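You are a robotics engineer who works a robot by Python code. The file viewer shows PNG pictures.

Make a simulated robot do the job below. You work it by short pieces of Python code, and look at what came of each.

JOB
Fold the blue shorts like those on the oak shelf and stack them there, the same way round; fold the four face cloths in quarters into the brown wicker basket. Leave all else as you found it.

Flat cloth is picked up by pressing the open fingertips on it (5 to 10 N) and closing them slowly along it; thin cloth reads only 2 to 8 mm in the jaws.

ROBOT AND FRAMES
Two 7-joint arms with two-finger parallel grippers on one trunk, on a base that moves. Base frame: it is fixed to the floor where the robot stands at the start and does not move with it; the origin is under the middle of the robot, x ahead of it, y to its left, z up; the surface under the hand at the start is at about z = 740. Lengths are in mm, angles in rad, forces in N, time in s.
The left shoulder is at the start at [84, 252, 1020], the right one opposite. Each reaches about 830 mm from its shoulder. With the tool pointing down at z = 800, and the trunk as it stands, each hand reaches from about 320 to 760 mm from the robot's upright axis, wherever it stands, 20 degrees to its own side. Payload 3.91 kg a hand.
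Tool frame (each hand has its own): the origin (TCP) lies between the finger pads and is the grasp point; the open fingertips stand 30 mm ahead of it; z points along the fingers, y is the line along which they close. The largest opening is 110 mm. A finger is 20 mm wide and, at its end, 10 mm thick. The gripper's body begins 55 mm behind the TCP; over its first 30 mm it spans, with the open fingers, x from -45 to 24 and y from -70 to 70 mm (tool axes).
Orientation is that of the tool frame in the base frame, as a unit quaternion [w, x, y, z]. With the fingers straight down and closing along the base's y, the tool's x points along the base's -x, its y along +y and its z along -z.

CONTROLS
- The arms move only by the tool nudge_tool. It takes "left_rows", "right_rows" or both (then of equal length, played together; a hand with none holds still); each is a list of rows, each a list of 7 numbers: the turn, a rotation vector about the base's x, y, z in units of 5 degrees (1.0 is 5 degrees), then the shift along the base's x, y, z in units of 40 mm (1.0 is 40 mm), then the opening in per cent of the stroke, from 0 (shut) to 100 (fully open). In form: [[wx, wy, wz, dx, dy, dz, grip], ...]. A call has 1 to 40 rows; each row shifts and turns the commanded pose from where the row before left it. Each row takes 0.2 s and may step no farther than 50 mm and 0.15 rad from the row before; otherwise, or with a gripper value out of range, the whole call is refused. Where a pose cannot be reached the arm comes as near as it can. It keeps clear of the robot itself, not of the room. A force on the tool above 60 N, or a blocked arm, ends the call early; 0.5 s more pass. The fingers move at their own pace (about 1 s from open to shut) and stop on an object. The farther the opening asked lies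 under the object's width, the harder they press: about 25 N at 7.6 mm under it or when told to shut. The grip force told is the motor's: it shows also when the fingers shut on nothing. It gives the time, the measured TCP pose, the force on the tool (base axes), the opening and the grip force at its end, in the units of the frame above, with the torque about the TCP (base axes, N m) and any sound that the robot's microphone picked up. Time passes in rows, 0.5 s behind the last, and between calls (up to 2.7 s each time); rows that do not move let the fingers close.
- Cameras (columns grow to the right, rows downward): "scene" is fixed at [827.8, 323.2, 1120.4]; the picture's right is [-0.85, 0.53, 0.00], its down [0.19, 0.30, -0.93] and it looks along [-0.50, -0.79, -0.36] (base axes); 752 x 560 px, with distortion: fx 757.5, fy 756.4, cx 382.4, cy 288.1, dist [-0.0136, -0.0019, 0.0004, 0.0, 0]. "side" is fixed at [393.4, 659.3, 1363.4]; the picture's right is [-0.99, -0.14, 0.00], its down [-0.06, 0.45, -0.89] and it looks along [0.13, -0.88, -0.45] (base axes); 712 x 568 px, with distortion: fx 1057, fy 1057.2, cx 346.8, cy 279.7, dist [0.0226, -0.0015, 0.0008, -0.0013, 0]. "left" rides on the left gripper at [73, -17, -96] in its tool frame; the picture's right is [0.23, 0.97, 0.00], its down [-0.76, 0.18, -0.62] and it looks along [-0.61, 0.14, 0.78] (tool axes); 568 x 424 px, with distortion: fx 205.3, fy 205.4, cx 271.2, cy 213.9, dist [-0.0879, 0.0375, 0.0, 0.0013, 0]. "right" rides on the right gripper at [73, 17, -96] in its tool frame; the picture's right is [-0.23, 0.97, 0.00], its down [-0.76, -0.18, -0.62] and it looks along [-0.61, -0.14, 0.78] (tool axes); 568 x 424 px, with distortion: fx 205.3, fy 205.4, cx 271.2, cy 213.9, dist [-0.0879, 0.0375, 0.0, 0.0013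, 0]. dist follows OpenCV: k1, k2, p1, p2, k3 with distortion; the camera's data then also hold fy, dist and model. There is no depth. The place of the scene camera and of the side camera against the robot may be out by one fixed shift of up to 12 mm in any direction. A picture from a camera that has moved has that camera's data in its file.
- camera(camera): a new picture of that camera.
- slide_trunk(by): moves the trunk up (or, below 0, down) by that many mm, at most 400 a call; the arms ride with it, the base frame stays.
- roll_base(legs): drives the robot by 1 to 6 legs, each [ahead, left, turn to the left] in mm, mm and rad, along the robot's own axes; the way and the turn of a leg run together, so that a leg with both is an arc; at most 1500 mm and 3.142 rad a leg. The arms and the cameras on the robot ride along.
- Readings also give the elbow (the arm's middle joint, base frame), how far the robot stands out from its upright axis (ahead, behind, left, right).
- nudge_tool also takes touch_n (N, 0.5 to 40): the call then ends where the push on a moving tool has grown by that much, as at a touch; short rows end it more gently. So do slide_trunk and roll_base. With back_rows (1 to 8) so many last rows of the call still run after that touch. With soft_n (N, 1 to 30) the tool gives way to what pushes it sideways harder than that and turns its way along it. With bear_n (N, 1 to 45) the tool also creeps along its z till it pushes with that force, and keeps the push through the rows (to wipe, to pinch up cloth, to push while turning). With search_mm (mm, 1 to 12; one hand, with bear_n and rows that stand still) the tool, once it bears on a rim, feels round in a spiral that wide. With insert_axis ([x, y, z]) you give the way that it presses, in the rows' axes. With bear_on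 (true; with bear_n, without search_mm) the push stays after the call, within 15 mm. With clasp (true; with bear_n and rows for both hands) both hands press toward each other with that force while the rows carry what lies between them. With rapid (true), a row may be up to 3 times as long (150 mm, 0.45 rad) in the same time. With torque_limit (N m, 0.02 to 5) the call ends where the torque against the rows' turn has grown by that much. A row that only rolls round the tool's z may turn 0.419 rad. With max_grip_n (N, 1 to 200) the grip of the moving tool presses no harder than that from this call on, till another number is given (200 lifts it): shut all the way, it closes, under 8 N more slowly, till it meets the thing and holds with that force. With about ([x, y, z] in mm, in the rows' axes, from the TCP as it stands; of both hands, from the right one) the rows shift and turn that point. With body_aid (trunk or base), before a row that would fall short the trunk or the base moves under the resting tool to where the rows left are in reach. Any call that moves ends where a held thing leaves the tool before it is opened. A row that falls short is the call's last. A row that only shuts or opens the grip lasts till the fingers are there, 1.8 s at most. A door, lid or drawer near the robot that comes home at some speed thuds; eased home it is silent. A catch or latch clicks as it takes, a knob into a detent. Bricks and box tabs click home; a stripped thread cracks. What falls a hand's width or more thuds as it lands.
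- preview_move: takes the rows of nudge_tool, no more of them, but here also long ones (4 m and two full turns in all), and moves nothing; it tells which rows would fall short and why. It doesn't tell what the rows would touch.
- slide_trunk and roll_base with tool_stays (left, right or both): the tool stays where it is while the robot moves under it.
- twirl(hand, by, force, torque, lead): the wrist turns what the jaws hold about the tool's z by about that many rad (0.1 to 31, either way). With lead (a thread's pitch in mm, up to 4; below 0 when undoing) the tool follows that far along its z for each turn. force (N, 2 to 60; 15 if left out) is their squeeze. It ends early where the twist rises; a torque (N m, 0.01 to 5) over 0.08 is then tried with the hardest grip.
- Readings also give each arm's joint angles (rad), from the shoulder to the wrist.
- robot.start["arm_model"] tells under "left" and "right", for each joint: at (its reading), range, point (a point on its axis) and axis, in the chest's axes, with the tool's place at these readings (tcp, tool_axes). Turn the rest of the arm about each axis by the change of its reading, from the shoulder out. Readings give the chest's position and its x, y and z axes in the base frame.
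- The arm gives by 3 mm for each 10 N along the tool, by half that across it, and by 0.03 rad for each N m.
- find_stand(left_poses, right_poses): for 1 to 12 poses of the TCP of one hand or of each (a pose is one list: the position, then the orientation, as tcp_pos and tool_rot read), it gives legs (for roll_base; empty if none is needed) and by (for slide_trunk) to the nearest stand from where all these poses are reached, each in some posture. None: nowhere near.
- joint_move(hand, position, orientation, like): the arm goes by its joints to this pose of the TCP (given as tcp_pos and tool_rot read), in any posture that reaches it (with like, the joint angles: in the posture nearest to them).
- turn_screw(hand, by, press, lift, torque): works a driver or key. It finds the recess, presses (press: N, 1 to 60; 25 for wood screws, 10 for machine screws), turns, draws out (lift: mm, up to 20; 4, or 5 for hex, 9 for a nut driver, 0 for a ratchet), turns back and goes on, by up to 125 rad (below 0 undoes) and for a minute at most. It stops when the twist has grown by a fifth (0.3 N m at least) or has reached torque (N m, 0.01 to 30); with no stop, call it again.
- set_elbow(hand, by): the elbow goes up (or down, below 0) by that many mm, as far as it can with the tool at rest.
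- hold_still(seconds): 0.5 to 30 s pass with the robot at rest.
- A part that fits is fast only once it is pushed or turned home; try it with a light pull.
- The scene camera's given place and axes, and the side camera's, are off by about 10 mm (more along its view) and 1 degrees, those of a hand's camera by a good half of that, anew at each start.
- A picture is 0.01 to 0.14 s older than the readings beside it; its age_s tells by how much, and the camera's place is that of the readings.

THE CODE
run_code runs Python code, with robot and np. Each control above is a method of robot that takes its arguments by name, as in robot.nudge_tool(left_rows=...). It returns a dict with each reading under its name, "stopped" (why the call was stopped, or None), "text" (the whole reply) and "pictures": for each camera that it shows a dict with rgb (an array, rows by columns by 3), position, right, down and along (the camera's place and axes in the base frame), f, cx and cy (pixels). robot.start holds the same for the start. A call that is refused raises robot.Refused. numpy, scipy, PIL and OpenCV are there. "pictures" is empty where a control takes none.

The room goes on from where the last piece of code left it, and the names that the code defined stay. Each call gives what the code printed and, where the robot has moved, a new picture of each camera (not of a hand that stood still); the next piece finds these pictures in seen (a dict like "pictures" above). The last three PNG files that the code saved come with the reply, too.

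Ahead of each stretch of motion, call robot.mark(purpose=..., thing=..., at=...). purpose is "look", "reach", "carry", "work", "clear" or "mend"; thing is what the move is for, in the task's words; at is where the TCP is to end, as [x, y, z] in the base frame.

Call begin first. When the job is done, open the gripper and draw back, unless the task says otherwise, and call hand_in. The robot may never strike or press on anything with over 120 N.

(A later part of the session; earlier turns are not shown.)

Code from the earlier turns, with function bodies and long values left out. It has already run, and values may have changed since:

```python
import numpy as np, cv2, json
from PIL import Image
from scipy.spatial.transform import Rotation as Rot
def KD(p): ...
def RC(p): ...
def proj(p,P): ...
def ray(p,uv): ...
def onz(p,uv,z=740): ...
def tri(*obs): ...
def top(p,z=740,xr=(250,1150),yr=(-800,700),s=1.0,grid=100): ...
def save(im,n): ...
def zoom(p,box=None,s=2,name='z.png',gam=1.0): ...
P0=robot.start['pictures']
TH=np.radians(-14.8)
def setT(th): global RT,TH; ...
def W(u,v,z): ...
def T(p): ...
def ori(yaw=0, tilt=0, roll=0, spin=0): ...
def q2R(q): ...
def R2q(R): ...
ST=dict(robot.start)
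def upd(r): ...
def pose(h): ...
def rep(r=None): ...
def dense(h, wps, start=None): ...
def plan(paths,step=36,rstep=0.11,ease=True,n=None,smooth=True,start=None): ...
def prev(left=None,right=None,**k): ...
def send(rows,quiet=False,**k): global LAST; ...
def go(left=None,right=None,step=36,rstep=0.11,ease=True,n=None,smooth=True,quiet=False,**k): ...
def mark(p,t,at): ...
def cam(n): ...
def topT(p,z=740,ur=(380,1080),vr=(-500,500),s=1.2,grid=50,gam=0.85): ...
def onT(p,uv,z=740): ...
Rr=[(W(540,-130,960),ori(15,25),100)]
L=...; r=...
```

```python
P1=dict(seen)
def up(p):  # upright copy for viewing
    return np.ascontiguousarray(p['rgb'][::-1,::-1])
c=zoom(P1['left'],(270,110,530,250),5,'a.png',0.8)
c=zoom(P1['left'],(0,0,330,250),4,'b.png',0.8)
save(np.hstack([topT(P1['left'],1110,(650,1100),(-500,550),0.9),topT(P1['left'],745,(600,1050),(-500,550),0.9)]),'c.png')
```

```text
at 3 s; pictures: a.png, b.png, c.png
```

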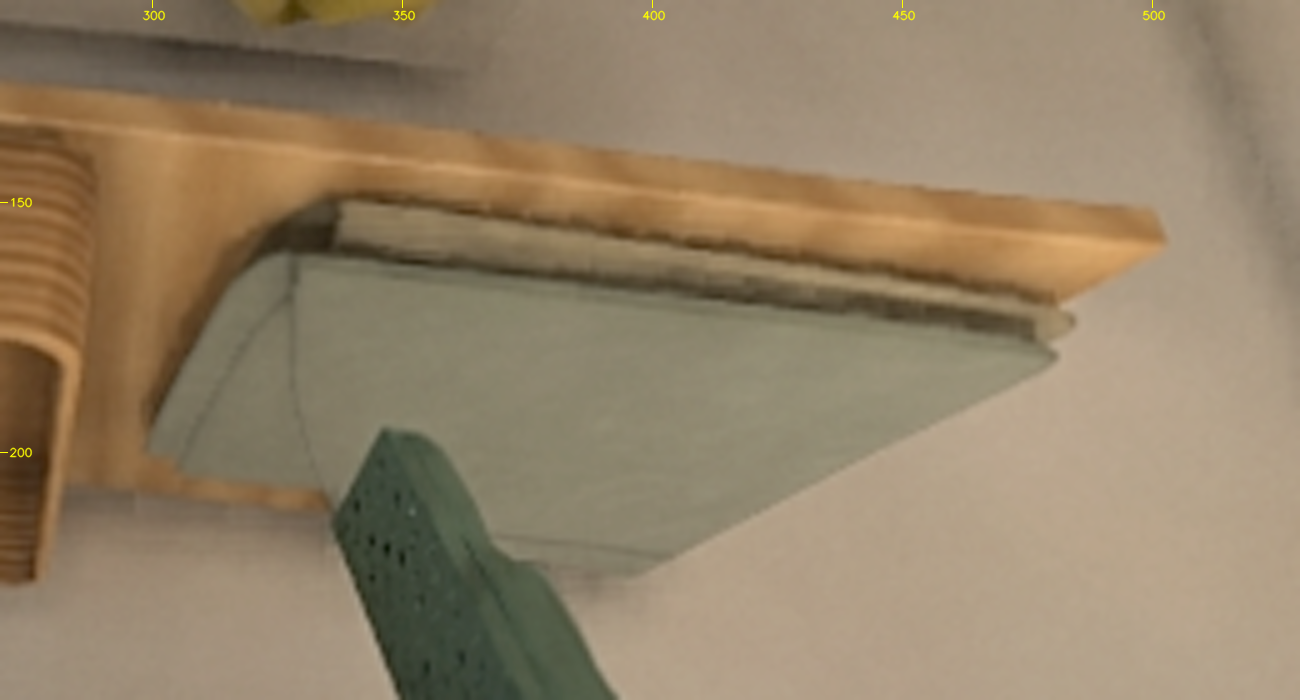

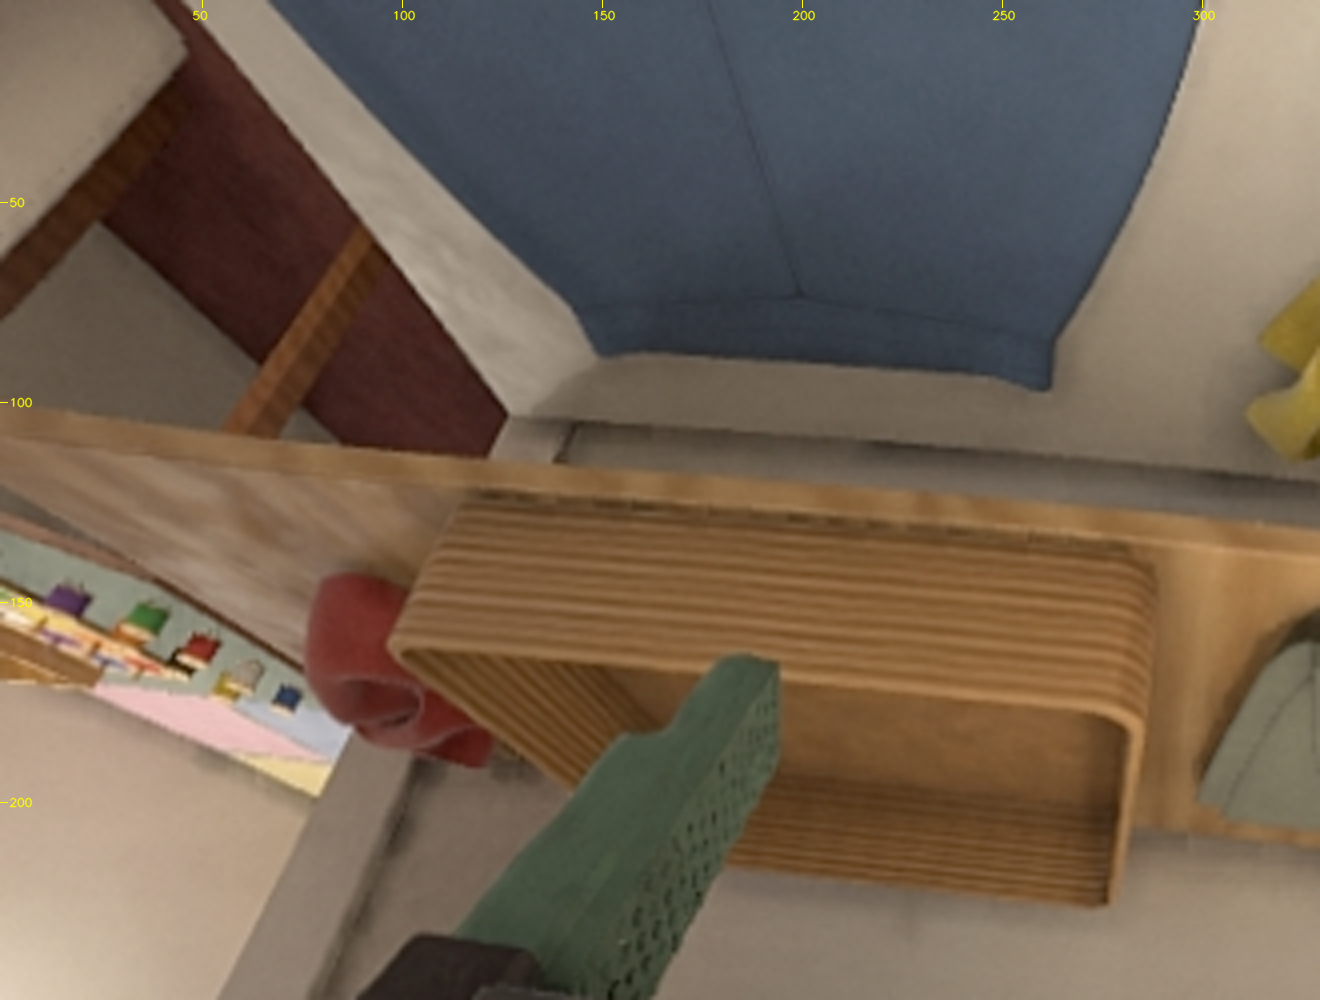

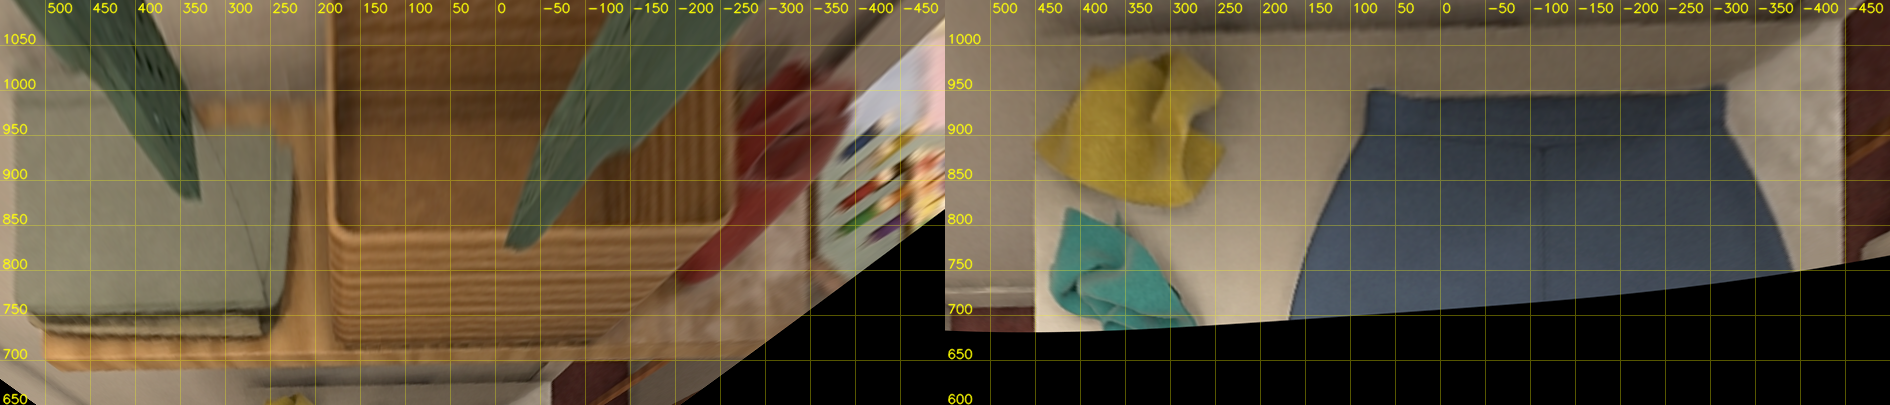

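```python
def triT(*o):
    X,e=tri(*o);return T(X),e
print('basket bottom right',triT((P1['left'],(116,122)),(P1['side'],(186,60))))
print('table back right',triT((P1['left'],(126,103)),(P1['side'],(143,225))))
print('waist right',triT((P1['left'],(149,88)),(P1['side'],(137,266))))
print('waist mid',triT((P1['left'],(199,73)),(P1['side'],(93,350))))
print('crotch',triT((P1['right'],(274,117)),(P1['side'],(273,394))),triT((P0['left'],(86,161)),(P0['right'],(355,178)),(P1['right'],(274,117))))
print('model corner',triT((P1['left'],(337,150)),(P1['scene'],(42,85))))
for z in(1085,1095):
    print('shelf front top edge',z,onT(P1['left'],[(502,158),(300,136),(120,120),(0,110)],z))
for uv in((612,555),(690,480),(750,400),(725,330),(660,90)):
    d=ray(P1['scene'],uv)[0];o=P1['scene']['position']
    print(uv,[(o+d*(y-o[1])/d[1]).round() for y in(80,0,-80)])
print(ST['stands out'],ST['chest position'])
c=topT(P1['left'],1135,(700,1020),(170,560),3,None,1.0).astype(float)
g=c.mean(2);g=np.clip((g-110)/(150-110),0,1)*255
save(np.hstack([c.astype(np.uint8),np.repeat(g[...,None],3,2).astype(np.uint8)]),'a.png')
```

```text
basket bottom right (array([ 756.4, -147.2, 1081.1]), [3.9, 3.9])
table back right (array([1063.9, -487.2,  711. ]), [2.8, 2.8])
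waist right (array([ 965.8, -324.8,  734.4]), [3.4, 3.4])
waist mid (array([ 895.7, -122.1,  731.7]), [1.9, 1.9])
crotch (array([ 647.5, -100. ,  742.7]), [6.9, 6.9]) (array([ 645.7, -102.1,  740.4]), [6.1, 3.2, 4.7])
model corner (array([ 746.9,  263.8, 1096.1]), [0.4, 0.4])
shelf front top edge 1085 [[ 727.1  535.7 1085. ]
 [ 735.9  197.2 1085. ]
 [ 740.4 -128.8 1085. ]
 [ 756.  -362.2 1085. ]]
shelf front top edge 1095 [[ 716.4  521.1 1095. ]
 [ 724.8  196.3 1095. ]
 [ 729.1 -116.6 1095. ]
 [ 744.1 -340.6 1095. ]]
(612, 555) [array([510.,  80., 803.]), array([405.,   0., 698.]), array([301., -80., 594.])]
(690, 480) [array([442.,  80., 832.]), array([316.,   0., 737.]), array([189., -80., 642.])]
(750, 400) [array([391.,  80., 875.]), array([247.,   0., 795.]), array([103., -80., 714.])]
(725, 330) [array([433.,  80., 936.]), array([303.,   0., 875.]), array([173., -80., 814.])]
(660, 90) [array([ 520.,   80., 1081.]), array([ 419.,    0., 1068.]), array([ 318.,  -80., 1055.])]
[650.0, 320.0, 310.0, 560.0] [67.4, -0.3, 1032.1]
at 3 s; pictures: none, as the robot has not moved
```

View /workdir/runs/start0/a.png

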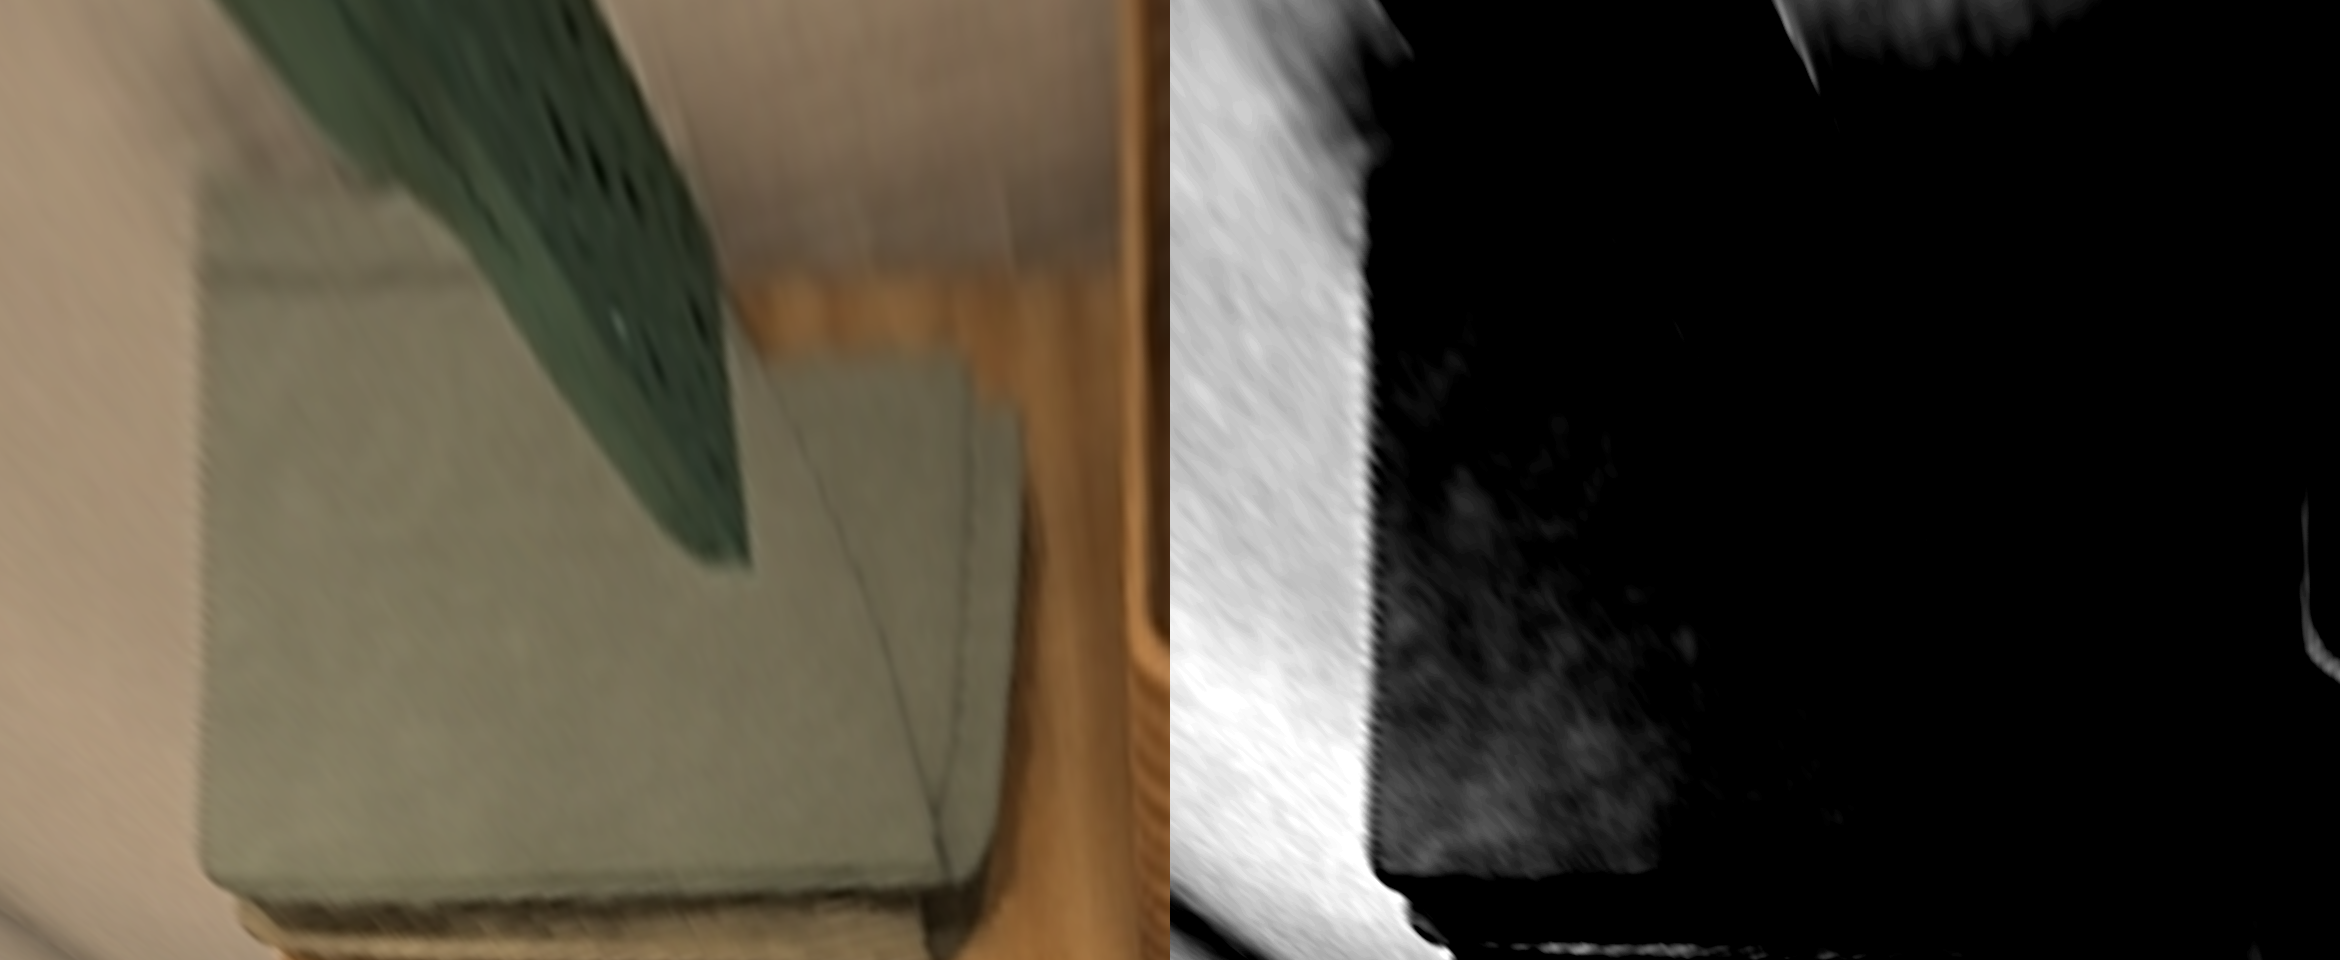

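```python
def save(im,n):
    global _k
    _k=globals().get('_k',0)+1
    fn=n[:-4]+'_%d.png'%_k; Image.fromarray(np.ascontiguousarray(im)).save(fn)
a=topT(P0['left'],0,(-100,1100),(-900,1500),0.35,100);b=topT(P0['right'],0,(-100,1100),(-1500,900),0.35,100)
save(np.hstack([a,b]),'f.png')
print('left leg foot',onT(P0['left'],[(324,111),(329,105)],0),'wardrobe',onT(P0['left'],[(365,88),(418,0),(436,143)],0))
print('top edge floor',onz(P0['left'],[(150,0),(280,0),(400,0)],0))
print('door foot',onT(P1['side'],[(678,377),(535,380)],0))
for uv in((520,400),(495,420),(528,420),(487,560),(516,560)):
    d=ray(P1['side'],uv)[0]@RT;o=P1['side']['position']@RT
    print(uv,[(o+d*(v-o[1])/d[1]).round() for v in(-380,-420)])
print('table corners',onT(P0['left'],[(444,193),(135,0)],738),onT(P0['right'],[(132,0),(203,270)],738),onT(P1['side'],[(549,297),(143,225),(425,560)],738))
print('shorts L',onT(P0['left'],[(109,30),(321,146),(86,161),(262,219),(248,226)],743))
print('shorts R',onT(P0['right'],[(151,37),(373,48),(427,50)],743))
print('waist',onT(P1['left'],[(149,88),(143,76),(199,73),(199,89),(262,97),(263,85)],743))
print('side',onT(P1['side'],[(520,293),(454,413),(430,451),(273,394),(137,266),(93,350)],743))
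print('P1 right',onT(P1['right'],[(274,117),(335,211),(270,198),(270,209)],743))
```

```text
left leg foot [[469.1 408.1   0. ]
 [436.7 412.5   0. ]] wardrobe [[ 301.8  509.4    0. ]
 [  15.   478.6    0. ]
 [ 302.1 1012.7    0. ]]
top edge floor [[ 357.6 -480.8    0. ]
 [ 245.1  -23.     0. ]
 [ 149.2  396.9    0. ]]
door foot [[  324.6 -1563.6     0. ]
 [  637.3 -1415.4     0. ]]
(520, 400) [array([ 449., -380.,  622.]), array([ 458., -420.,  595.])]
(495, 420) [array([ 479., -380.,  583.]), array([ 489., -420.,  555.])]
(528, 420) [array([ 437., -380.,  595.]), array([ 445., -420.,  567.])]
(487, 560) [array([ 476., -380.,  351.]), array([ 485., -420.,  315.])]
(516, 560) [array([ 436., -380.,  365.]), array([ 444., -420.,  329.])]
table corners [[420.3 454.  738. ]
 [426.6 -51.1 738. ]] [[ 417.3 -433.8  738. ]
 [ 942.8 -443.1  738. ]] [[ 438.5 -448.   738. ]
 [1032.4 -437.6  738. ]
 [ 423.8   68.1  738. ]]
shorts L [[ 463.6  -72.3  743. ]
 [ 459.3  209.8  743. ]
 [ 651.6 -103.1  743. ]
 [ 623.8  197.1  743. ]
 [ 652.4  181.5  743. ]]
shorts R [[ 447.9 -421.5  743. ]
 [ 450.7 -135.5  743. ]
 [ 450.6  -64.2  743. ]]
waist [[ 954.6 -317.8  743. ]
 [ 911.7 -314.4  743. ]
 [ 885.4 -116.9  743. ]
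 [ 942.3 -134.1  743. ]
 [ 951.1   79.4  743. ]
 [ 906.7   83.3  743. ]]
side [[ 472.7 -434.8  743. ]
 [ 467.2 -146.6  743. ]
 [ 468.6  -74.6  743. ]
 [ 655.9 -105.4  743. ]
 [ 960.  -311.4  743. ]
 [ 886.  -107.2  743. ]]
P1 right [[ 638.7 -100.6  743. ]
 [ 970.4  108.1  743. ]
 [ 875.6  -95.8  743. ]
 [ 934.   -93.1  743. ]]
at 3 s; pictures: f_1.png
```

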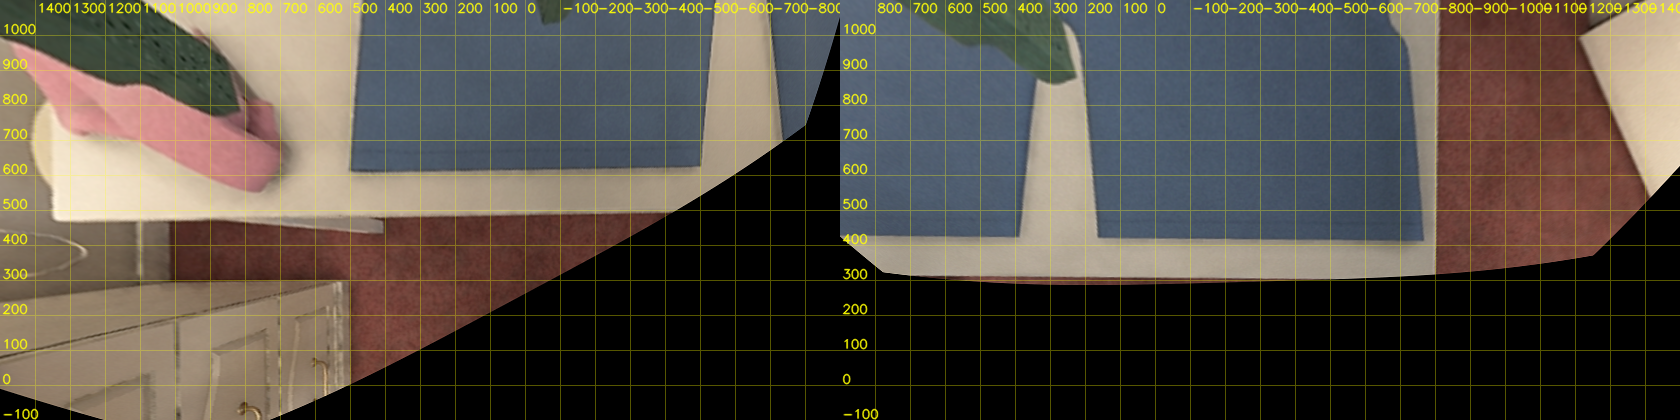

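```python
for uv in((440,117),(548,152),(560,160)):
    d=ray(P0['left'],uv)[0]@RT;o=P0['left']['position']@RT
    print(uv,(o+d*(505-o[1])/d[1]).round())
for uv in((280,175),(100,161)):
    d=ray(P1['left'],uv)[0]@RT;o=P1['left']['position']@RT
    print('basket rim',uv,(o+d*(756-o[0])/d[0]).round())
def PS(p,R): return [float(x) for x in p]+R2q(R)
def fs(**k):
    r=robot.find_stand(**k);print(r['text']);return r
r=fs(left_poses=[PS(W(475,185,770),ori(0,0))],right_poses=[PS(W(905,65,768),ori(10,40))])
print(r.keys())
r=fs(left_poses=[PS(W(475,185,770),ori(0,0)),PS(W(475,-400,770),ori(0,0))],right_poses=[PS(W(905,65,768),ori(10,40)),PS(W(905,-295,768),ori(10,40))])
r=fs(right_poses=[PS(W(475,185,770),ori(0,0)),PS(W(475,-400,770),ori(0,0))],left_poses=[PS(W(905,65,768),ori(0,40)),PS(W(905,-295,768),ori(-20,40))])
r=fs(left_poses=[PS(W(960,460,1385),ori(0,60,0,-90)),PS(W(760,460,1145),ori(0,60,0,-90))],right_poses=[PS(W(960,280,1385),ori(0,60,0,90)),PS(W(760,280,1145),ori(0,60,0,90))])
print((ori(0,0,0,90).as_matrix()[:,0]@RT).round(2))
```

```text
(440, 117) [306. 505. 518.]
(548, 152) [307. 505. 746.]
(560, 160) [312. 505. 765.]
basket rim (280, 175) [ 756.  172. 1154.]
basket rim (100, 161) [ 756. -144. 1165.]
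legs: [[150.0, 75.0, 0.0]]
by: -100.0
dict_keys(['stopped', 'text', 'legs', 'by', 'pictures'])
legs: None
by: None
legs: None
by: None
legs: None
by: None
[-0.  1.  0.]
at 3 s; pictures: scene, side
```

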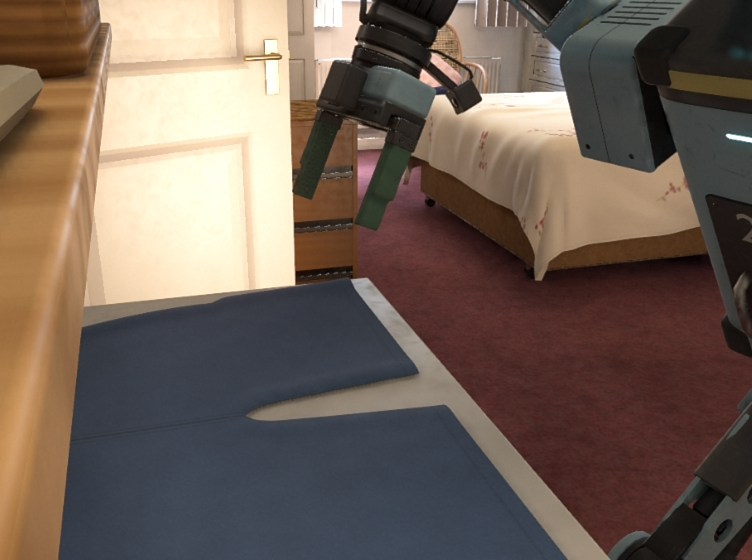

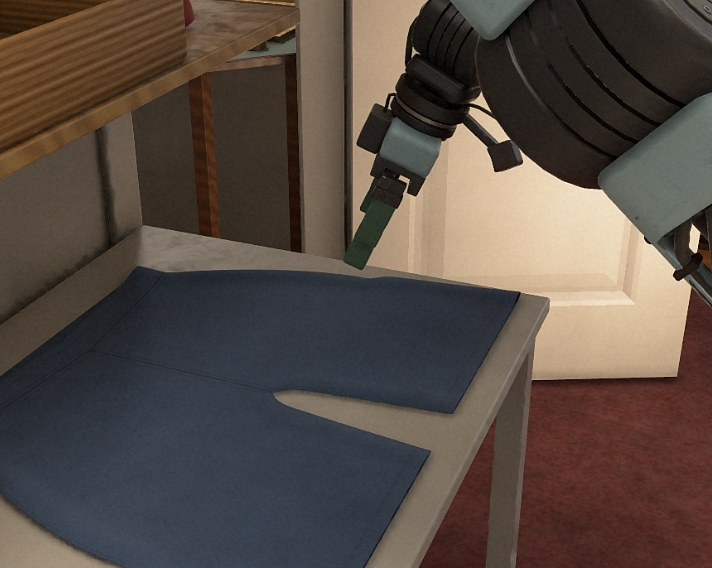

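```python
AM=robot.start['arm_model']
from scipy.optimize import least_squares
def chest_now(): return np.array(ST['chest position'],float),np.array(ST['chest axes'],float).T
def chest_at(u,v,yaw=0,z=1032,fwd=68.3,pitch=34.62):
    Rz=Rot.from_euler('z',TH+np.radians(yaw)); 
    return W(u,v,0)+Rz.apply([fwd,0,z]),(Rz*Rot.from_euler('y',np.radians(pitch))).as_matrix()
def rod(a,t):
    K=np.array([[0,-a[2],a[1]],[a[2],0,-a[0]],[-a[1],a[0],0]]);return np.eye(3)+np.sin(t)*K+(1-np.cos(t))*K@K
for h in AM:
    AM[h]['ax']=np.array(AM[h]['axis'])/np.linalg.norm(AM[h]['axis'],axis=1)[:,None];AM[h]['pt']=np.array(AM[h]['point'])
def fk(h,q,ch):
    m=AM[h];R=np.eye(3);t=np.zeros(3);pts=[];axs=[]
    for i in range(7):
        p=m['pt'][i];pts.append(R@p+t);axs.append(R@m['ax'][i])
        Ri=rod(m['ax'][i],q[i]-m['at'][i]);t=t+R@(p-Ri@p);R=R@Ri
    tcp=R@np.array(m['tcp'])+t;Rt=R@np.array(m['tool_axes']).T
    return ch[1]@tcp+ch[0],ch[1]@Rt,np.array(pts)@ch[1].T+ch[0],np.array(axs)@ch[1].T
def ik(h,p,R,ch,q0,it=60,center=0.0):
    m=AM[h];lo,hi=np.array(m['range']).T;q=np.array(q0,float);Rm=R.as_matrix()
    for _ in range(it):
        tp,tR,pts,axs=fk(h,q,ch)
        e=np.r_[(p-tp)/300,Rot.from_matrix(Rm@tR.T).as_rotvec()]
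        if np.linalg.norm(e)<3e-4: break
        J=np.vstack([np.cross(axs,tp-pts).T/300,axs.T])
        w=np.ones(7)
        for k in range(2):
            Jw=J*w;dq=w*(Jw.T@np.linalg.solve(Jw@Jw.T+2e-3*np.eye(6),e))
            blocked=((q+dq<lo+.03)&(dq<0))|((q+dq>hi-.03)&(dq>0))
            if not blocked.any():break
            w[blocked]=0.05
        dq*=min(1,0.25/max(np.abs(dq).max(),1e-9));q=np.clip(q+dq,lo+.03,hi-.03)
    tp,tR,pts,axs=fk(h,q,ch)
    return q,round(float(np.linalg.norm(p-tp)),1),round(float(Rot.from_matrix(Rm@tR.T).magnitude()),3),pts
for h in('left','right'):
    tp,tR,pts,_=fk(h,ST[h+'_joint angles'],chest_now());print(tp.round(),ST[h+'_tcp_pos'],pts[3].round(),ST[h+'_elbow'])
print(chest_at(0,0,14.8),chest_now())
q=np.array(AM['left']['at']);
for e in(0.035,0.2,0.3,0.5,1,1.5,2,2.5):
    q[3]=e;_,_,pts,_=fk('left',q,chest_now());print(e,np.linalg.norm(pts[5]-pts[1]).round())
def test(h,poses,ch,q0=None):
    q=np.array(ST[h+'_joint angles'] if q0 is None else q0)
    for p,R in poses:
        q,e,er,pts=ik(h,p,R,ch,q);print(h,T(p),'err',e,er,'q',q.round(2),'elbow',T(pts[3]).round(),'wrist',T(pts[5]).round())
    return q
ch=chest_at(150,60)
test('right',[(W(750,-50,850),ori(10,35)),(W(905,65,768),ori(15,42))],ch)
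test('left',[(W(500,185,900),ori(0,0)),(W(475,185,770),ori(0,-10))],ch,AM['left']['at'])
```

```text
[ 599.   16. 1290.] [599.0, 17.0, 1290.1] [ 326.  195. 1244.] [325.9, 195.1, 1243.0]
[ 488. -264.  960.] [488.6, -263.3, 959.5] [ 211. -480. 1229.] [211.2, -480.0, 1229.0]
(array([  68.3,    0. , 1032. ]), array([[ 0.8229381 ,  0.        ,  0.56813104],
       [ 0.        ,  1.        ,  0.        ],
       [-0.56813104,  0.        ,  0.8229381 ]])) (array([ 6.7400e+01, -3.0000e-01,  1.0321e+03]), array([[ 0.8229,  0.    ,  0.5682],
       [ 0.    ,  1.    ,  0.    ],
       [-0.5682,  0.    ,  0.8229]]))
0.035 641.0
0.2 643.0
0.3 642.0
0.5 635.0
1 591.0
1.5 509.0
2 397.0
2.5 260.0
right [750. -50. 850.] err 2.8 0.003 q [-1.    2.54  1.57  1.88  0.97 -1.3   1.19] elbow [ 525. -357. 1010.] wrist [ 643.  -72. 1006.]
right [905.  65. 768.] err 241.3 0.298 q [-1.12  2.54  1.74  1.45  0.68 -1.01  0.97] elbow [ 522. -357.  981.] wrist [ 751. -151.  998.]
left [500. 185. 900.] err 0.0 0.0 q [ 2.33  0.66 -1.47  2.35  1.8  -1.62  1.7 ] elbow [ 512.  493. 1068.] wrist [ 500.  185. 1090.]
left [475. 185. 770.] err 0.0 0.0 q [ 2.06  0.66 -1.69  2.33  1.55 -1.48  1.67] elbow [514. 492. 985.] wrist [508. 185. 957.]
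at 3 s; pictures: none, as the robot has not moved
```

```python
rng=np.random.default_rng(0)
def sols(h,p,R,ch,n=40,filt=lambda q:q[1]<1.5):
    lo,hi=np.array(AM[h]['range']).T;out=[]
    for i in range(n):
        q,e,er,pts=ik(h,p,R,ch,lo+(hi-lo)*rng.random(7),80)
        if e<1 and er<0.005 and filt(q): out.append((np.minimum(q-lo,hi-q).min(),q,pts))
    out.sort(key=lambda t:-t[0]);return out
def show(ss,k=8):
    for m,q,pts in ss[:k]: print(round(m,2),q.round(2),'elbow',T(pts[3]).round(),'wrist',T(pts[5]).round())
ch=chest_at(150,60)
show(sols('right',W(650,-80,900),ori(10,30),ch,60),14);print()
show(sols('right',W(905,65,768),ori(15,42),ch,60));print()
for st in((200,40,20),(200,40,30),(240,40,20),(240,60,10)):
  ch=chest_at(*st,z=1266);print(st)
  for t in(60,75):
    show(sols('right',W(960,280,1385),ori(0,t,0,-90),ch,20),2);show(sols('left',W(960,460,1385),ori(0,t,0,90),ch,20),2)
```

```text
0.29 [ 1.98  0.71 -1.2   2.22  1.09 -1.69  1.21] elbow [ 502. -388.  978.] wrist [ 556.  -96. 1065.]
0.29 [ 2.36  0.76 -1.63  2.22  1.21 -1.41  1.34] elbow [ 493. -399. 1068.] wrist [ 556.  -96. 1065.]
0.29 [ 2.04  0.73 -1.27  2.22  1.11 -1.65  1.23] elbow [ 501. -392.  992.] wrist [ 556.  -96. 1065.]
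0.29 [ 2.52  0.74 -1.8   2.22  1.26 -1.29  1.38] elbow [ 487. -395. 1103.] wrist [ 556.  -96. 1065.]
0.29 [ 2.26  0.76 -1.52  2.22 -1.96  1.48 -1.84] elbow [ 496. -399. 1045.] wrist [ 556.  -96. 1065.]
0.18 [ 1.8   0.64 -1.    2.22  1.   -1.83  1.13] elbow [ 503. -371.  933.] wrist [ 556.  -96. 1065.]
0.13 [ 2.84  0.63 -2.16  2.22  1.34 -1.02  1.46] elbow [ 469. -368. 1181.] wrist [ 556.  -96. 1065.]
0.13 [ 1.75  0.61 -0.94  2.22  0.97 -1.88  1.09] elbow [ 503. -363.  919.] wrist [ 556.  -96. 1065.]
0.11 [ 1.73  0.6  -0.91  2.22 -2.18  1.9  -2.06] elbow [ 503. -360.  912.] wrist [ 556.  -96. 1065.]
0.1 [ 1.72  0.59 -0.9   2.22 -2.19  1.91 -2.07] elbow [ 502. -358.  909.] wrist [ 556.  -96. 1065.]
0.08 [ 1.69  0.57 -0.87  2.22  0.93 -1.93  1.06] elbow [ 502. -354.  903.] wrist [ 556.  -96. 1065.]
0.06 [ 2.91  0.59 -2.24  2.22 -1.78  0.94 -1.66] elbow [ 463. -358. 1200.] wrist [ 556.  -96. 1065.]
0.04 [ 2.93  0.57 -2.27  2.22  1.37 -0.91  1.49] elbow [ 461. -353. 1207.] wrist [ 556.  -96. 1065.]
0.03 [ 2.93  0.57 -2.28  2.22  1.37 -0.91  1.49] elbow [ 460. -352. 1208.] wrist [ 556.  -96. 1065.]

0.45 [ 1.99  0.05 -1.6   0.91 -2.22  0.86 -2.31] elbow [ 563. -180.  958.] wrist [782.  32. 909.]
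0.45 [ 1.94  0.05 -1.5   0.91 -2.29  0.9  -2.35] elbow [ 560. -179.  945.] wrist [782.  32. 909.]
0.45 [ 2.01  0.05 -1.64  0.91  0.95 -0.84  0.85] elbow [ 564. -179.  963.] wrist [782.  32. 909.]
0.45 [ 2.03  0.05 -1.69  0.9   0.98 -0.82  0.87] elbow [ 564. -179.  968.] wrist [782.  32. 909.]
0.45 [ 1.91  0.05 -1.44  0.9   0.81 -0.92  0.77] elbow [ 558. -178.  939.] wrist [782.  32. 909.]
0.45 [ 1.9   0.05 -1.42  0.9   0.79 -0.93  0.76] elbow [ 558. -178.  936.] wrist [782.  32. 909.]
0.44 [ 1.85  0.03 -1.29  0.91  0.7  -0.97  0.7 ] elbow [ 553. -175.  921.] wrist [782.  32. 909.]
0.43 [ 2.11  0.03 -1.88  0.91  1.12 -0.74  0.93] elbow [ 567. -174.  991.] wrist [782.  32. 909.]

(200, 40, 20)
0.19 [ 2.45 -0.21 -1.41  0.53  0.45 -1.23 -0.42] elbow [ 620.   29. 1346.] wrist [ 776.  280. 1434.]
0.19 [ 2.46 -0.21 -1.42  0.53 -2.67  1.23  2.73] elbow [ 620.   28. 1347.] wrist [ 776.  280. 1434.]
0.57 [ 2.35  0.18 -1.16  0.6   1.21 -0.65 -1.48] elbow [ 488.  447. 1325.] wrist [ 776.  460. 1434.]
0.55 [ 2.3   0.15 -0.98  0.6   1.06 -0.71 -1.52] elbow [ 492.  443. 1314.] wrist [ 776.  460. 1434.]
(200, 40, 30)
0.33 [ 2.52  0.1  -1.46  0.76 -2.39  1.47  2.67] elbow [ 672.   19. 1372.] wrist [ 795.  280. 1480.]
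0.32 [ 2.65  0.09 -1.8   0.76  1.07 -1.36 -0.39] elbow [ 660.   14. 1401.] wrist [ 795.  280. 1480.]
0.51 [ 2.45  0.19 -1.48  1.01  0.47 -1.46 -0.31] elbow [ 692.   -4. 1349.] wrist [ 776.  280. 1434.]
0.5 [ 2.47  0.19 -1.51  1.01  0.5  -1.45 -0.29] elbow [ 691.   -5. 1354.] wrist [ 776.  280. 1434.]
(240, 40, 20)
0.17 [ 2.55 -0.23 -1.46  0.5   0.81 -1.38 -0.52] elbow [ 646.   31. 1375.] wrist [ 795.  280. 1480.]
0.17 [ 2.64 -0.24 -1.79  0.5   1.15 -1.31 -0.46] elbow [ 638.   30. 1391.] wrist [ 795.  280. 1480.]
0.56 [ 2.33  0.16 -0.81  0.66  0.95 -1.1  -1.53] elbow [ 529.  446. 1325.] wrist [ 795.  460. 1480.]
0.53 [ 2.43  0.22 -1.21  0.66 -1.85  0.98  1.68] elbow [ 516.  458. 1349.] wrist [ 795.  460. 1480.]
0.1 [ 2.14 -0.3  -0.59  0.84 -0.38 -1.44 -0.73] elbow [ 661.   48. 1267.] wrist [ 776.  280. 1434.]
0.07 [ 2.11 -0.34 -0.51  0.85 -0.46 -1.42 -0.76] elbow [ 655.   54. 1262.] wrist [ 776.  280. 1434.]
0.33 [ 2.06  0.15 -0.46  0.99 -2.53  1.    1.61] elbow [ 533.  453. 1244.] wrist [ 776.  460. 1434.]
0.04 [ 2.86 -0.36  2.52  0.99  1.93  0.63  0.22] elbow [ 513.  299. 1438.] wrist [ 776.  460. 1434.]
(240, 60, 10)
0.66 [ 2.14  0.39 -0.57  1.09  0.73 -1.35 -1.41] elbow [ 571.  486. 1270.] wrist [ 795.  460. 1480.]
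0.65 [ 2.14  0.38 -0.55  1.09  0.71 -1.36 -1.42] elbow [ 572.  484. 1268.] wrist [ 795.  460. 1480.]
0.9 [ 2.07  0.56 -0.76  1.3   0.76 -1.03 -1.21] elbow [ 542.  530. 1246.] wrist [ 776.  460. 1434.]
0.89 [ 2.07  0.56 -0.76  1.3   0.76 -1.02 -1.21] elbow [ 542.  530. 1247.] wrist [ 776.  460. 1434.]
at 3 s; pictures: none, as the robot has not moved
```

```python
def base_now():
    x,y,a=ST['robot x, y, heading'];t=T([x,y,0]);return t[0],t[1],round(np.degrees(a-TH),1)
def leg_to(u,v,yaw,frm=None):
    x,y,a=frm or ST['robot x, y, heading'];tgt=W(u,v,0)[:2];th=TH+np.radians(yaw)-a
    d=np.array([[np.cos(a),np.sin(a)],[-np.sin(a),np.cos(a)]])@(tgt-[x,y])
    V=np.eye(2) if abs(th)<1e-4 else np.array([[np.sin(th),-(1-np.cos(th))],[1-np.cos(th),np.sin(th)]])/th
    al=np.linalg.solve(V,d);return [float(al[0]),float(al[1]),float(th)]
def roll(*pts,**k):
    legs=[];frm=None
    for u,v,yaw in pts:
        legs.append(leg_to(u,v,yaw,frm));w=W(u,v,0);frm=[w[0],w[1],TH+np.radians(yaw)]
    r=upd(robot.roll_base(legs=legs,**k));rep(r);print('base',base_now(),ST['stands out'],'chest',T(ST['chest position']));return r
mark('reach','blue shorts',W(749,77,1290))
r=roll((150,60,0))
if not r['stopped']:
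    L=[(W(745,345,1315),ori(-13,34),100)]
    r=prev(L)
    if 'fall short' not in r['text']:
        mark('look','folded shorts on the oak shelf',L[0][0]);go(L)
```

```text
t 4.7 stopped: None
  left uvz [ 749.5   80.6 1290. ] z [ 0.48 -0.22 -0.85] y [ 0.41  0.91 -0.  ] F [ 0.1 -1.6 -0.3] w 110.0 gf 0.0 elb [ 475.6  259.1 1242.9] q [ 2.89 -0.08 -1.24  0.51  1.58 -1.76  0.26]
  right uvz [ 639.7 -200.7  959.5] z [ 0.42  0.   -0.91] y [-0.01  1.   -0.  ] F [ 0.1 -0.1 -0.4] w 110.0 gf 0.1 elb [ 362.9 -418.2 1229. ] q [ 0.16  2.34  0.6   2.2   1.73 -0.97  1.12]
base (np.float64(150.0), np.float64(60.1), np.float64(0.4)) [650.0, 320.0, 310.0, 560.0] chest [ 217.4   60.8 1031.9]
9 rows: every row is in reach
t 6.9 stopped: None
  left uvz [ 744.7  344.9 1315.2] z [ 0.54 -0.13 -0.83] y [ 0.23  0.97 -0.  ] F [ 0.5 -1.7 -0.6] w 110.0 gf 0.1 elb [ 460.   436.1 1231.8] q [ 2.89  0.46 -1.26  0.8   1.53 -1.88  0.18]
  right uvz [ 639.4 -200.6  959.9] z [ 0.42  0.   -0.91] y [-0.01  1.   -0.  ] F [ 0.1 -0.2  0. ] w 110.0 gf 0.1 elb [ 362.9 -418.2 1229. ] q [ 0.16  2.34  0.6   2.2   1.73 -0.97  1.12]
at 7 s; pictures: scene, right, left, side
```

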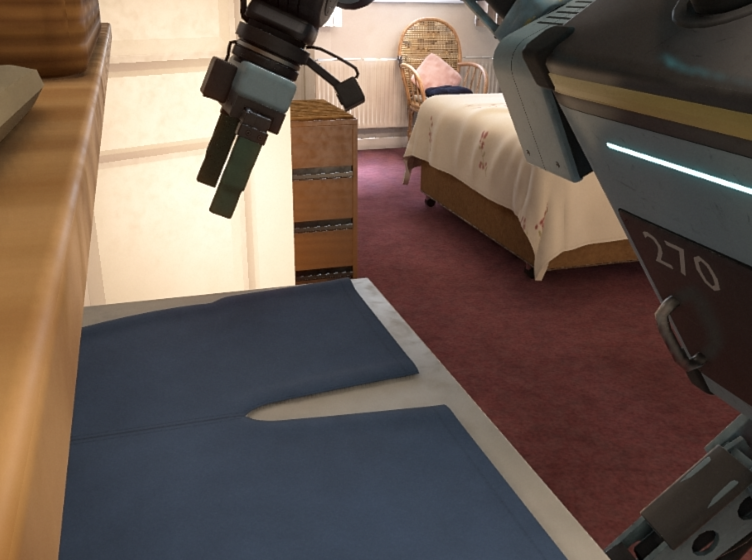

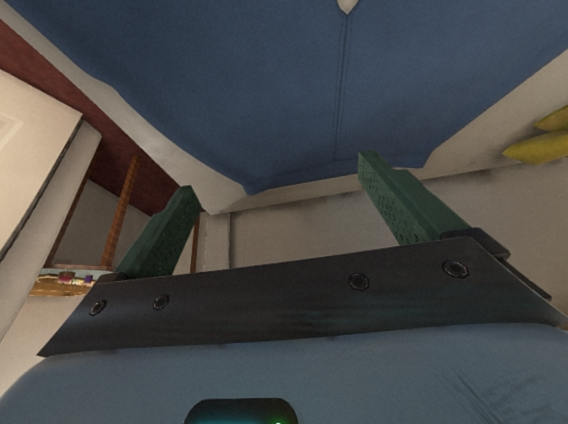

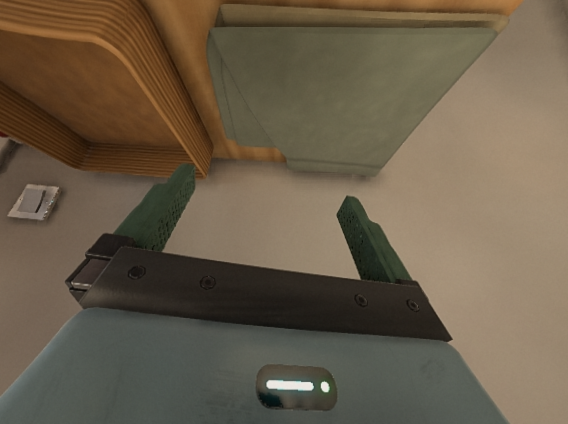

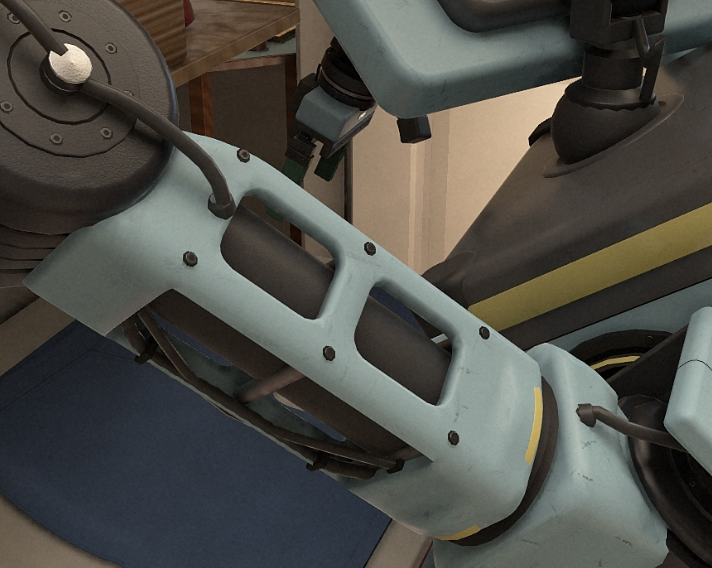

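```python
P2=dict(seen)
zoom(P2['left'],(185,0,530,195),4,'a.png',0.9)
print('top FL',triT((P1['left'],(481,181)),(P2['left'],(499,31))))
print('top FR',triT((P1['left'],(328,161)),(P2['left'],(215,28))))
print('top BL',triT((P1['left'],(396,225)),(P2['left'],(377,175))))
print('leg BR',triT((P1['left'],(305,204)),(P2['left'],(237,146))))
print('low leg BR',triT((P1['left'],(299,200)),(P2['left'],(224,137))))
print('low FR',triT((P1['left'],(337,150)),(P2['left'],(221,5))))
print('basket rim BL',triT((P1['left'],(276,225)),(P2['left'],(205,177))))
print('basket rim FL',triT((P1['left'],(284,180)),(P2['left'],(100,35))))
c=topT(P2['left'],1125,(700,1050),(100,560),2,50,1.0)
save(c,'b.png')
```

```text
top FL (array([ 759.3,  528.1, 1111.3]), [0.4, 0.4])
top FR (array([ 765.2,  254.3, 1106.1]), [1.0, 1.0])
top BL (array([1034.6,  542.4, 1104.3]), [2.2, 2.2])
leg BR (array([ 960.4,  244.8, 1111.4]), [3.5, 3.5])
low leg BR (array([ 933.8,  225.3, 1113.7]), [2.8, 2.8])
low FR (array([ 749.7,  264. , 1094.3]), [1.1, 1.1])
basket rim BL (array([1004.3,  176.3, 1164.3]), [2.3, 2.3])
basket rim FL (array([ 735.3,  178.4, 1174.9]), [0.9, 0.9])
at 7 s; pictures: a_2.png, b_3.png
```

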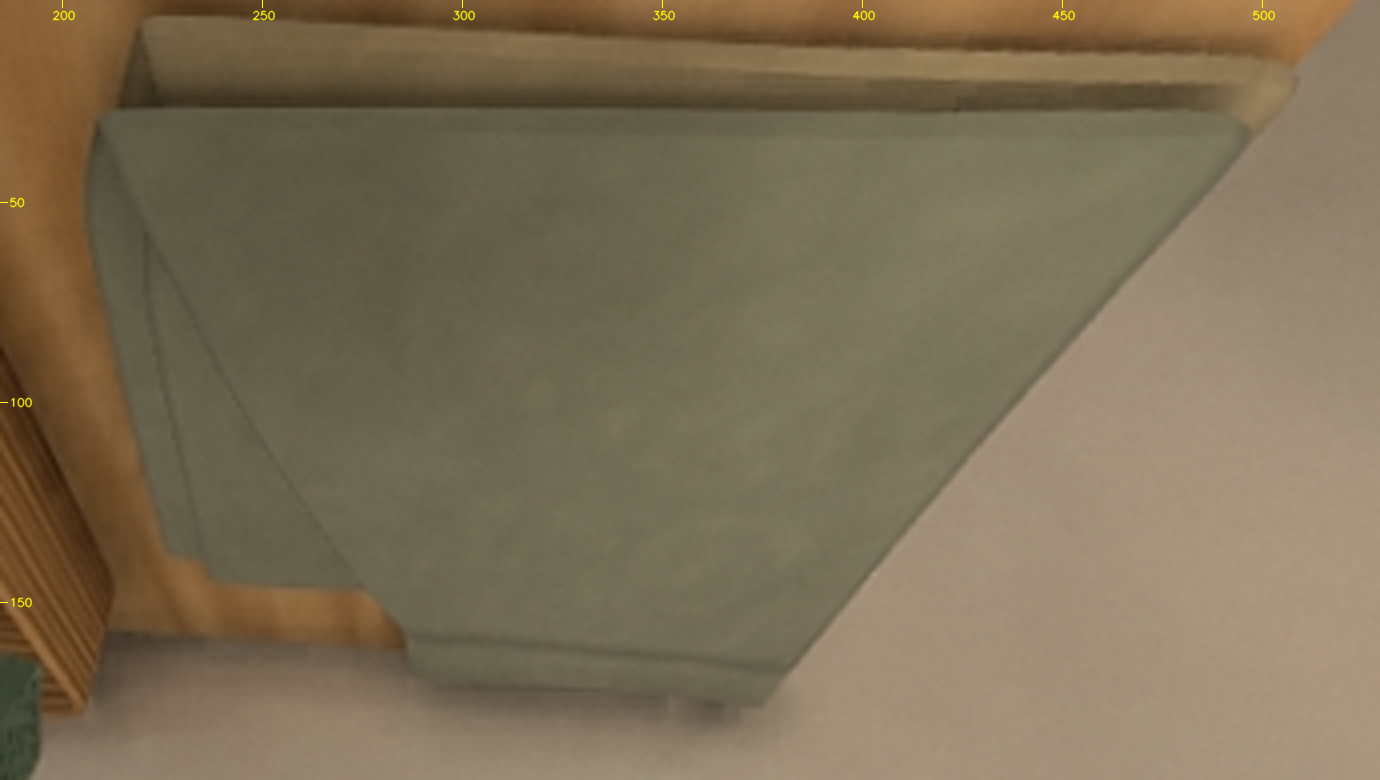

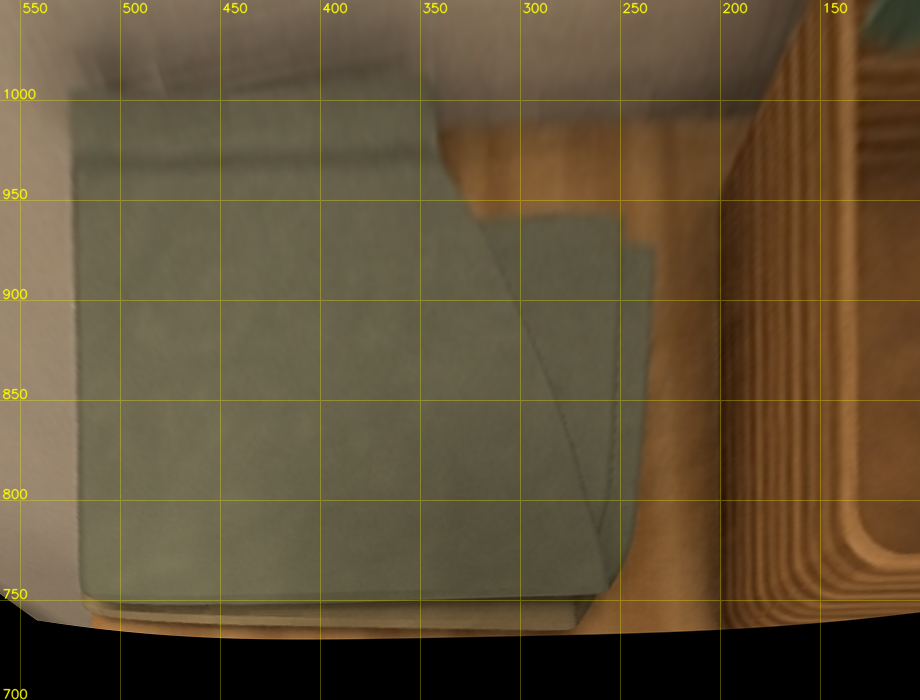

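```python
print('waist',onT(P2['right'],[(423,168),(433,149),(247,195),(243,184),(334,161),(333,173),(347,14)],743))
print(triT((P2['right'],(423,168)),(P1['left'],(262,97))),triT((P2['right'],(247,195)),(P1['left'],(149,88))),triT((P2['right'],(334,161)),(P1['left'],(199,73))))
ch=chest_now()
def jpath(h,q1,n=10):
    q0=np.array(ST[h+'_joint angles'])
    for t in np.linspace(0,1,n+1):
        tp,tR,pts,_=fk(h,q0+(q1-q0)*t,chest_now());print(round(t,1),'tcp',T(tp).round(),'z',(tR[:,2]@RT).round(2),'elbow',T(pts[3]).round(),'wrist',T(pts[5]).round())
for p,R in((W(700,-110,880),ori(10,35)),):
    q,e,er,pts=ik('right',p,R,ch,[2.1,0.6,-1.45,2,1.1,-1.4,1.2]);print(q.round(2),e);jpath('right',q);qR=q
```

```text
waist [[ 965.7  117.9  743. ]
 [ 900.3  109.7  743. ]
 [ 940.  -302.4  743. ]
 [ 893.8 -297.2  743. ]
 [ 877.7  -97.3  743. ]
 [ 918.6  -96.9  743. ]
 [ 639.3  -98.5  743. ]]
(array([922.9,  85.5, 773. ]), [2.8, 2.8]) (array([ 945.4, -307.1,  746.1]), [6.8, 6.8]) (array([ 866.4, -103.9,  759.5]), [6.5, 6.5])
[ 2.12  0.83 -1.45  2.13  1.02 -1.39  1.15] 0.0
0.0 tcp [ 640. -201.  960.] z [ 0.42  0.   -0.91] elbow [ 363. -418. 1229.] wrist [ 560. -201. 1132.]
0.1 tcp [ 640. -280.  974.] z [ 0.48 -0.06 -0.88] elbow [ 313. -456. 1209.] wrist [ 549. -269. 1141.]
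0.2 tcp [ 630. -340.  970.] z [ 0.5  -0.08 -0.86] elbow [ 274. -486. 1173.] wrist [ 535. -325. 1134.]
0.3 tcp [ 622. -375.  950.] z [ 0.51 -0.06 -0.86] elbow [ 252. -508. 1126.] wrist [ 524. -364. 1113.]
0.4 tcp [ 621. -384.  920.] z [ 0.51 -0.01 -0.86] elbow [ 248. -520. 1075.] wrist [ 524. -381. 1083.]
0.5 tcp [ 630. -366.  891.] z [ 0.51  0.06 -0.86] elbow [ 264. -524. 1027.] wrist [ 534. -377. 1054.]
0.6 tcp [ 647. -328.  868.] z [ 0.5   0.12 -0.86] elbow [ 296. -518.  990.] wrist [ 552. -351. 1031.]
0.7 tcp [ 666. -275.  858.] z [ 0.49  0.17 -0.85] elbow [ 341. -503.  967.] wrist [ 573. -307. 1020.]
0.8 tcp [ 683. -216.  858.] z [ 0.49  0.19 -0.85] elbow [ 391. -481.  962.] wrist [ 589. -251. 1020.]
0.9 tcp [ 694. -159.  866.] z [ 0.51  0.16 -0.84] elbow [ 440. -451.  978.] wrist [ 596. -189. 1027.]
1.0 tcp [ 700. -110.  880.] z [ 0.56  0.1  -0.82] elbow [ 482. -416. 1010.] wrist [ 593. -129. 1036.]
at 7 s; pictures: none, as the robot has not moved
```

```python
def tipov(p,pos,R,w=110,box=(160,135,400,235)):
    c=zoom(p,box,6,None,0.7)
    for sy in(1,-1):
        for x,y,z in((10,0,30),(-10,0,30),(10,10,30),(-10,10,30),(10,0,0),(-10,0,0)):
            uv=proj(p,pos+R.apply([x,sy*(w/2+y),z]))[0]
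            cv2.circle(c,(int((uv[0]-box[0]+.5)*6),int((uv[1]-box[1]+.5)*6)),3,(255,0,0),-1)
            if z==30: print((x,sy*(w/2+y)),uv.round(1),end=' ')
    print();return c
save(np.vstack([tipov(P2['left'],*pose('left')),tipov(P2['right'],*pose('right'))]),'a.png')
```

```text
(10, 55.0) [347.8 189.9] (-10, 55.0) [336.3 211.3] (10, 65.0) [360.1 192.7] (-10, 65.0) [347.9 213.6] (10, -55.0) [191.5 156.9] (-10, -55.0) [191.5 183.1] (10, -65.0) [176.1 153.9] (-10, -65.0) [177.3 180.4] 
(10, 55.0) [350.8 156.6] (-10, 55.0) [350.8 182.8] (10, 65.0) [366.4 153.5] (-10, 65.0) [365.1 180.1] (10, -55.0) [194.5 189.5] (-10, -55.0) [205.8 210.8] (10, -65.0) [182.2 192.2] (-10, -65.0) [194.3 213.1]
at 7 s; pictures: a_4.png
```

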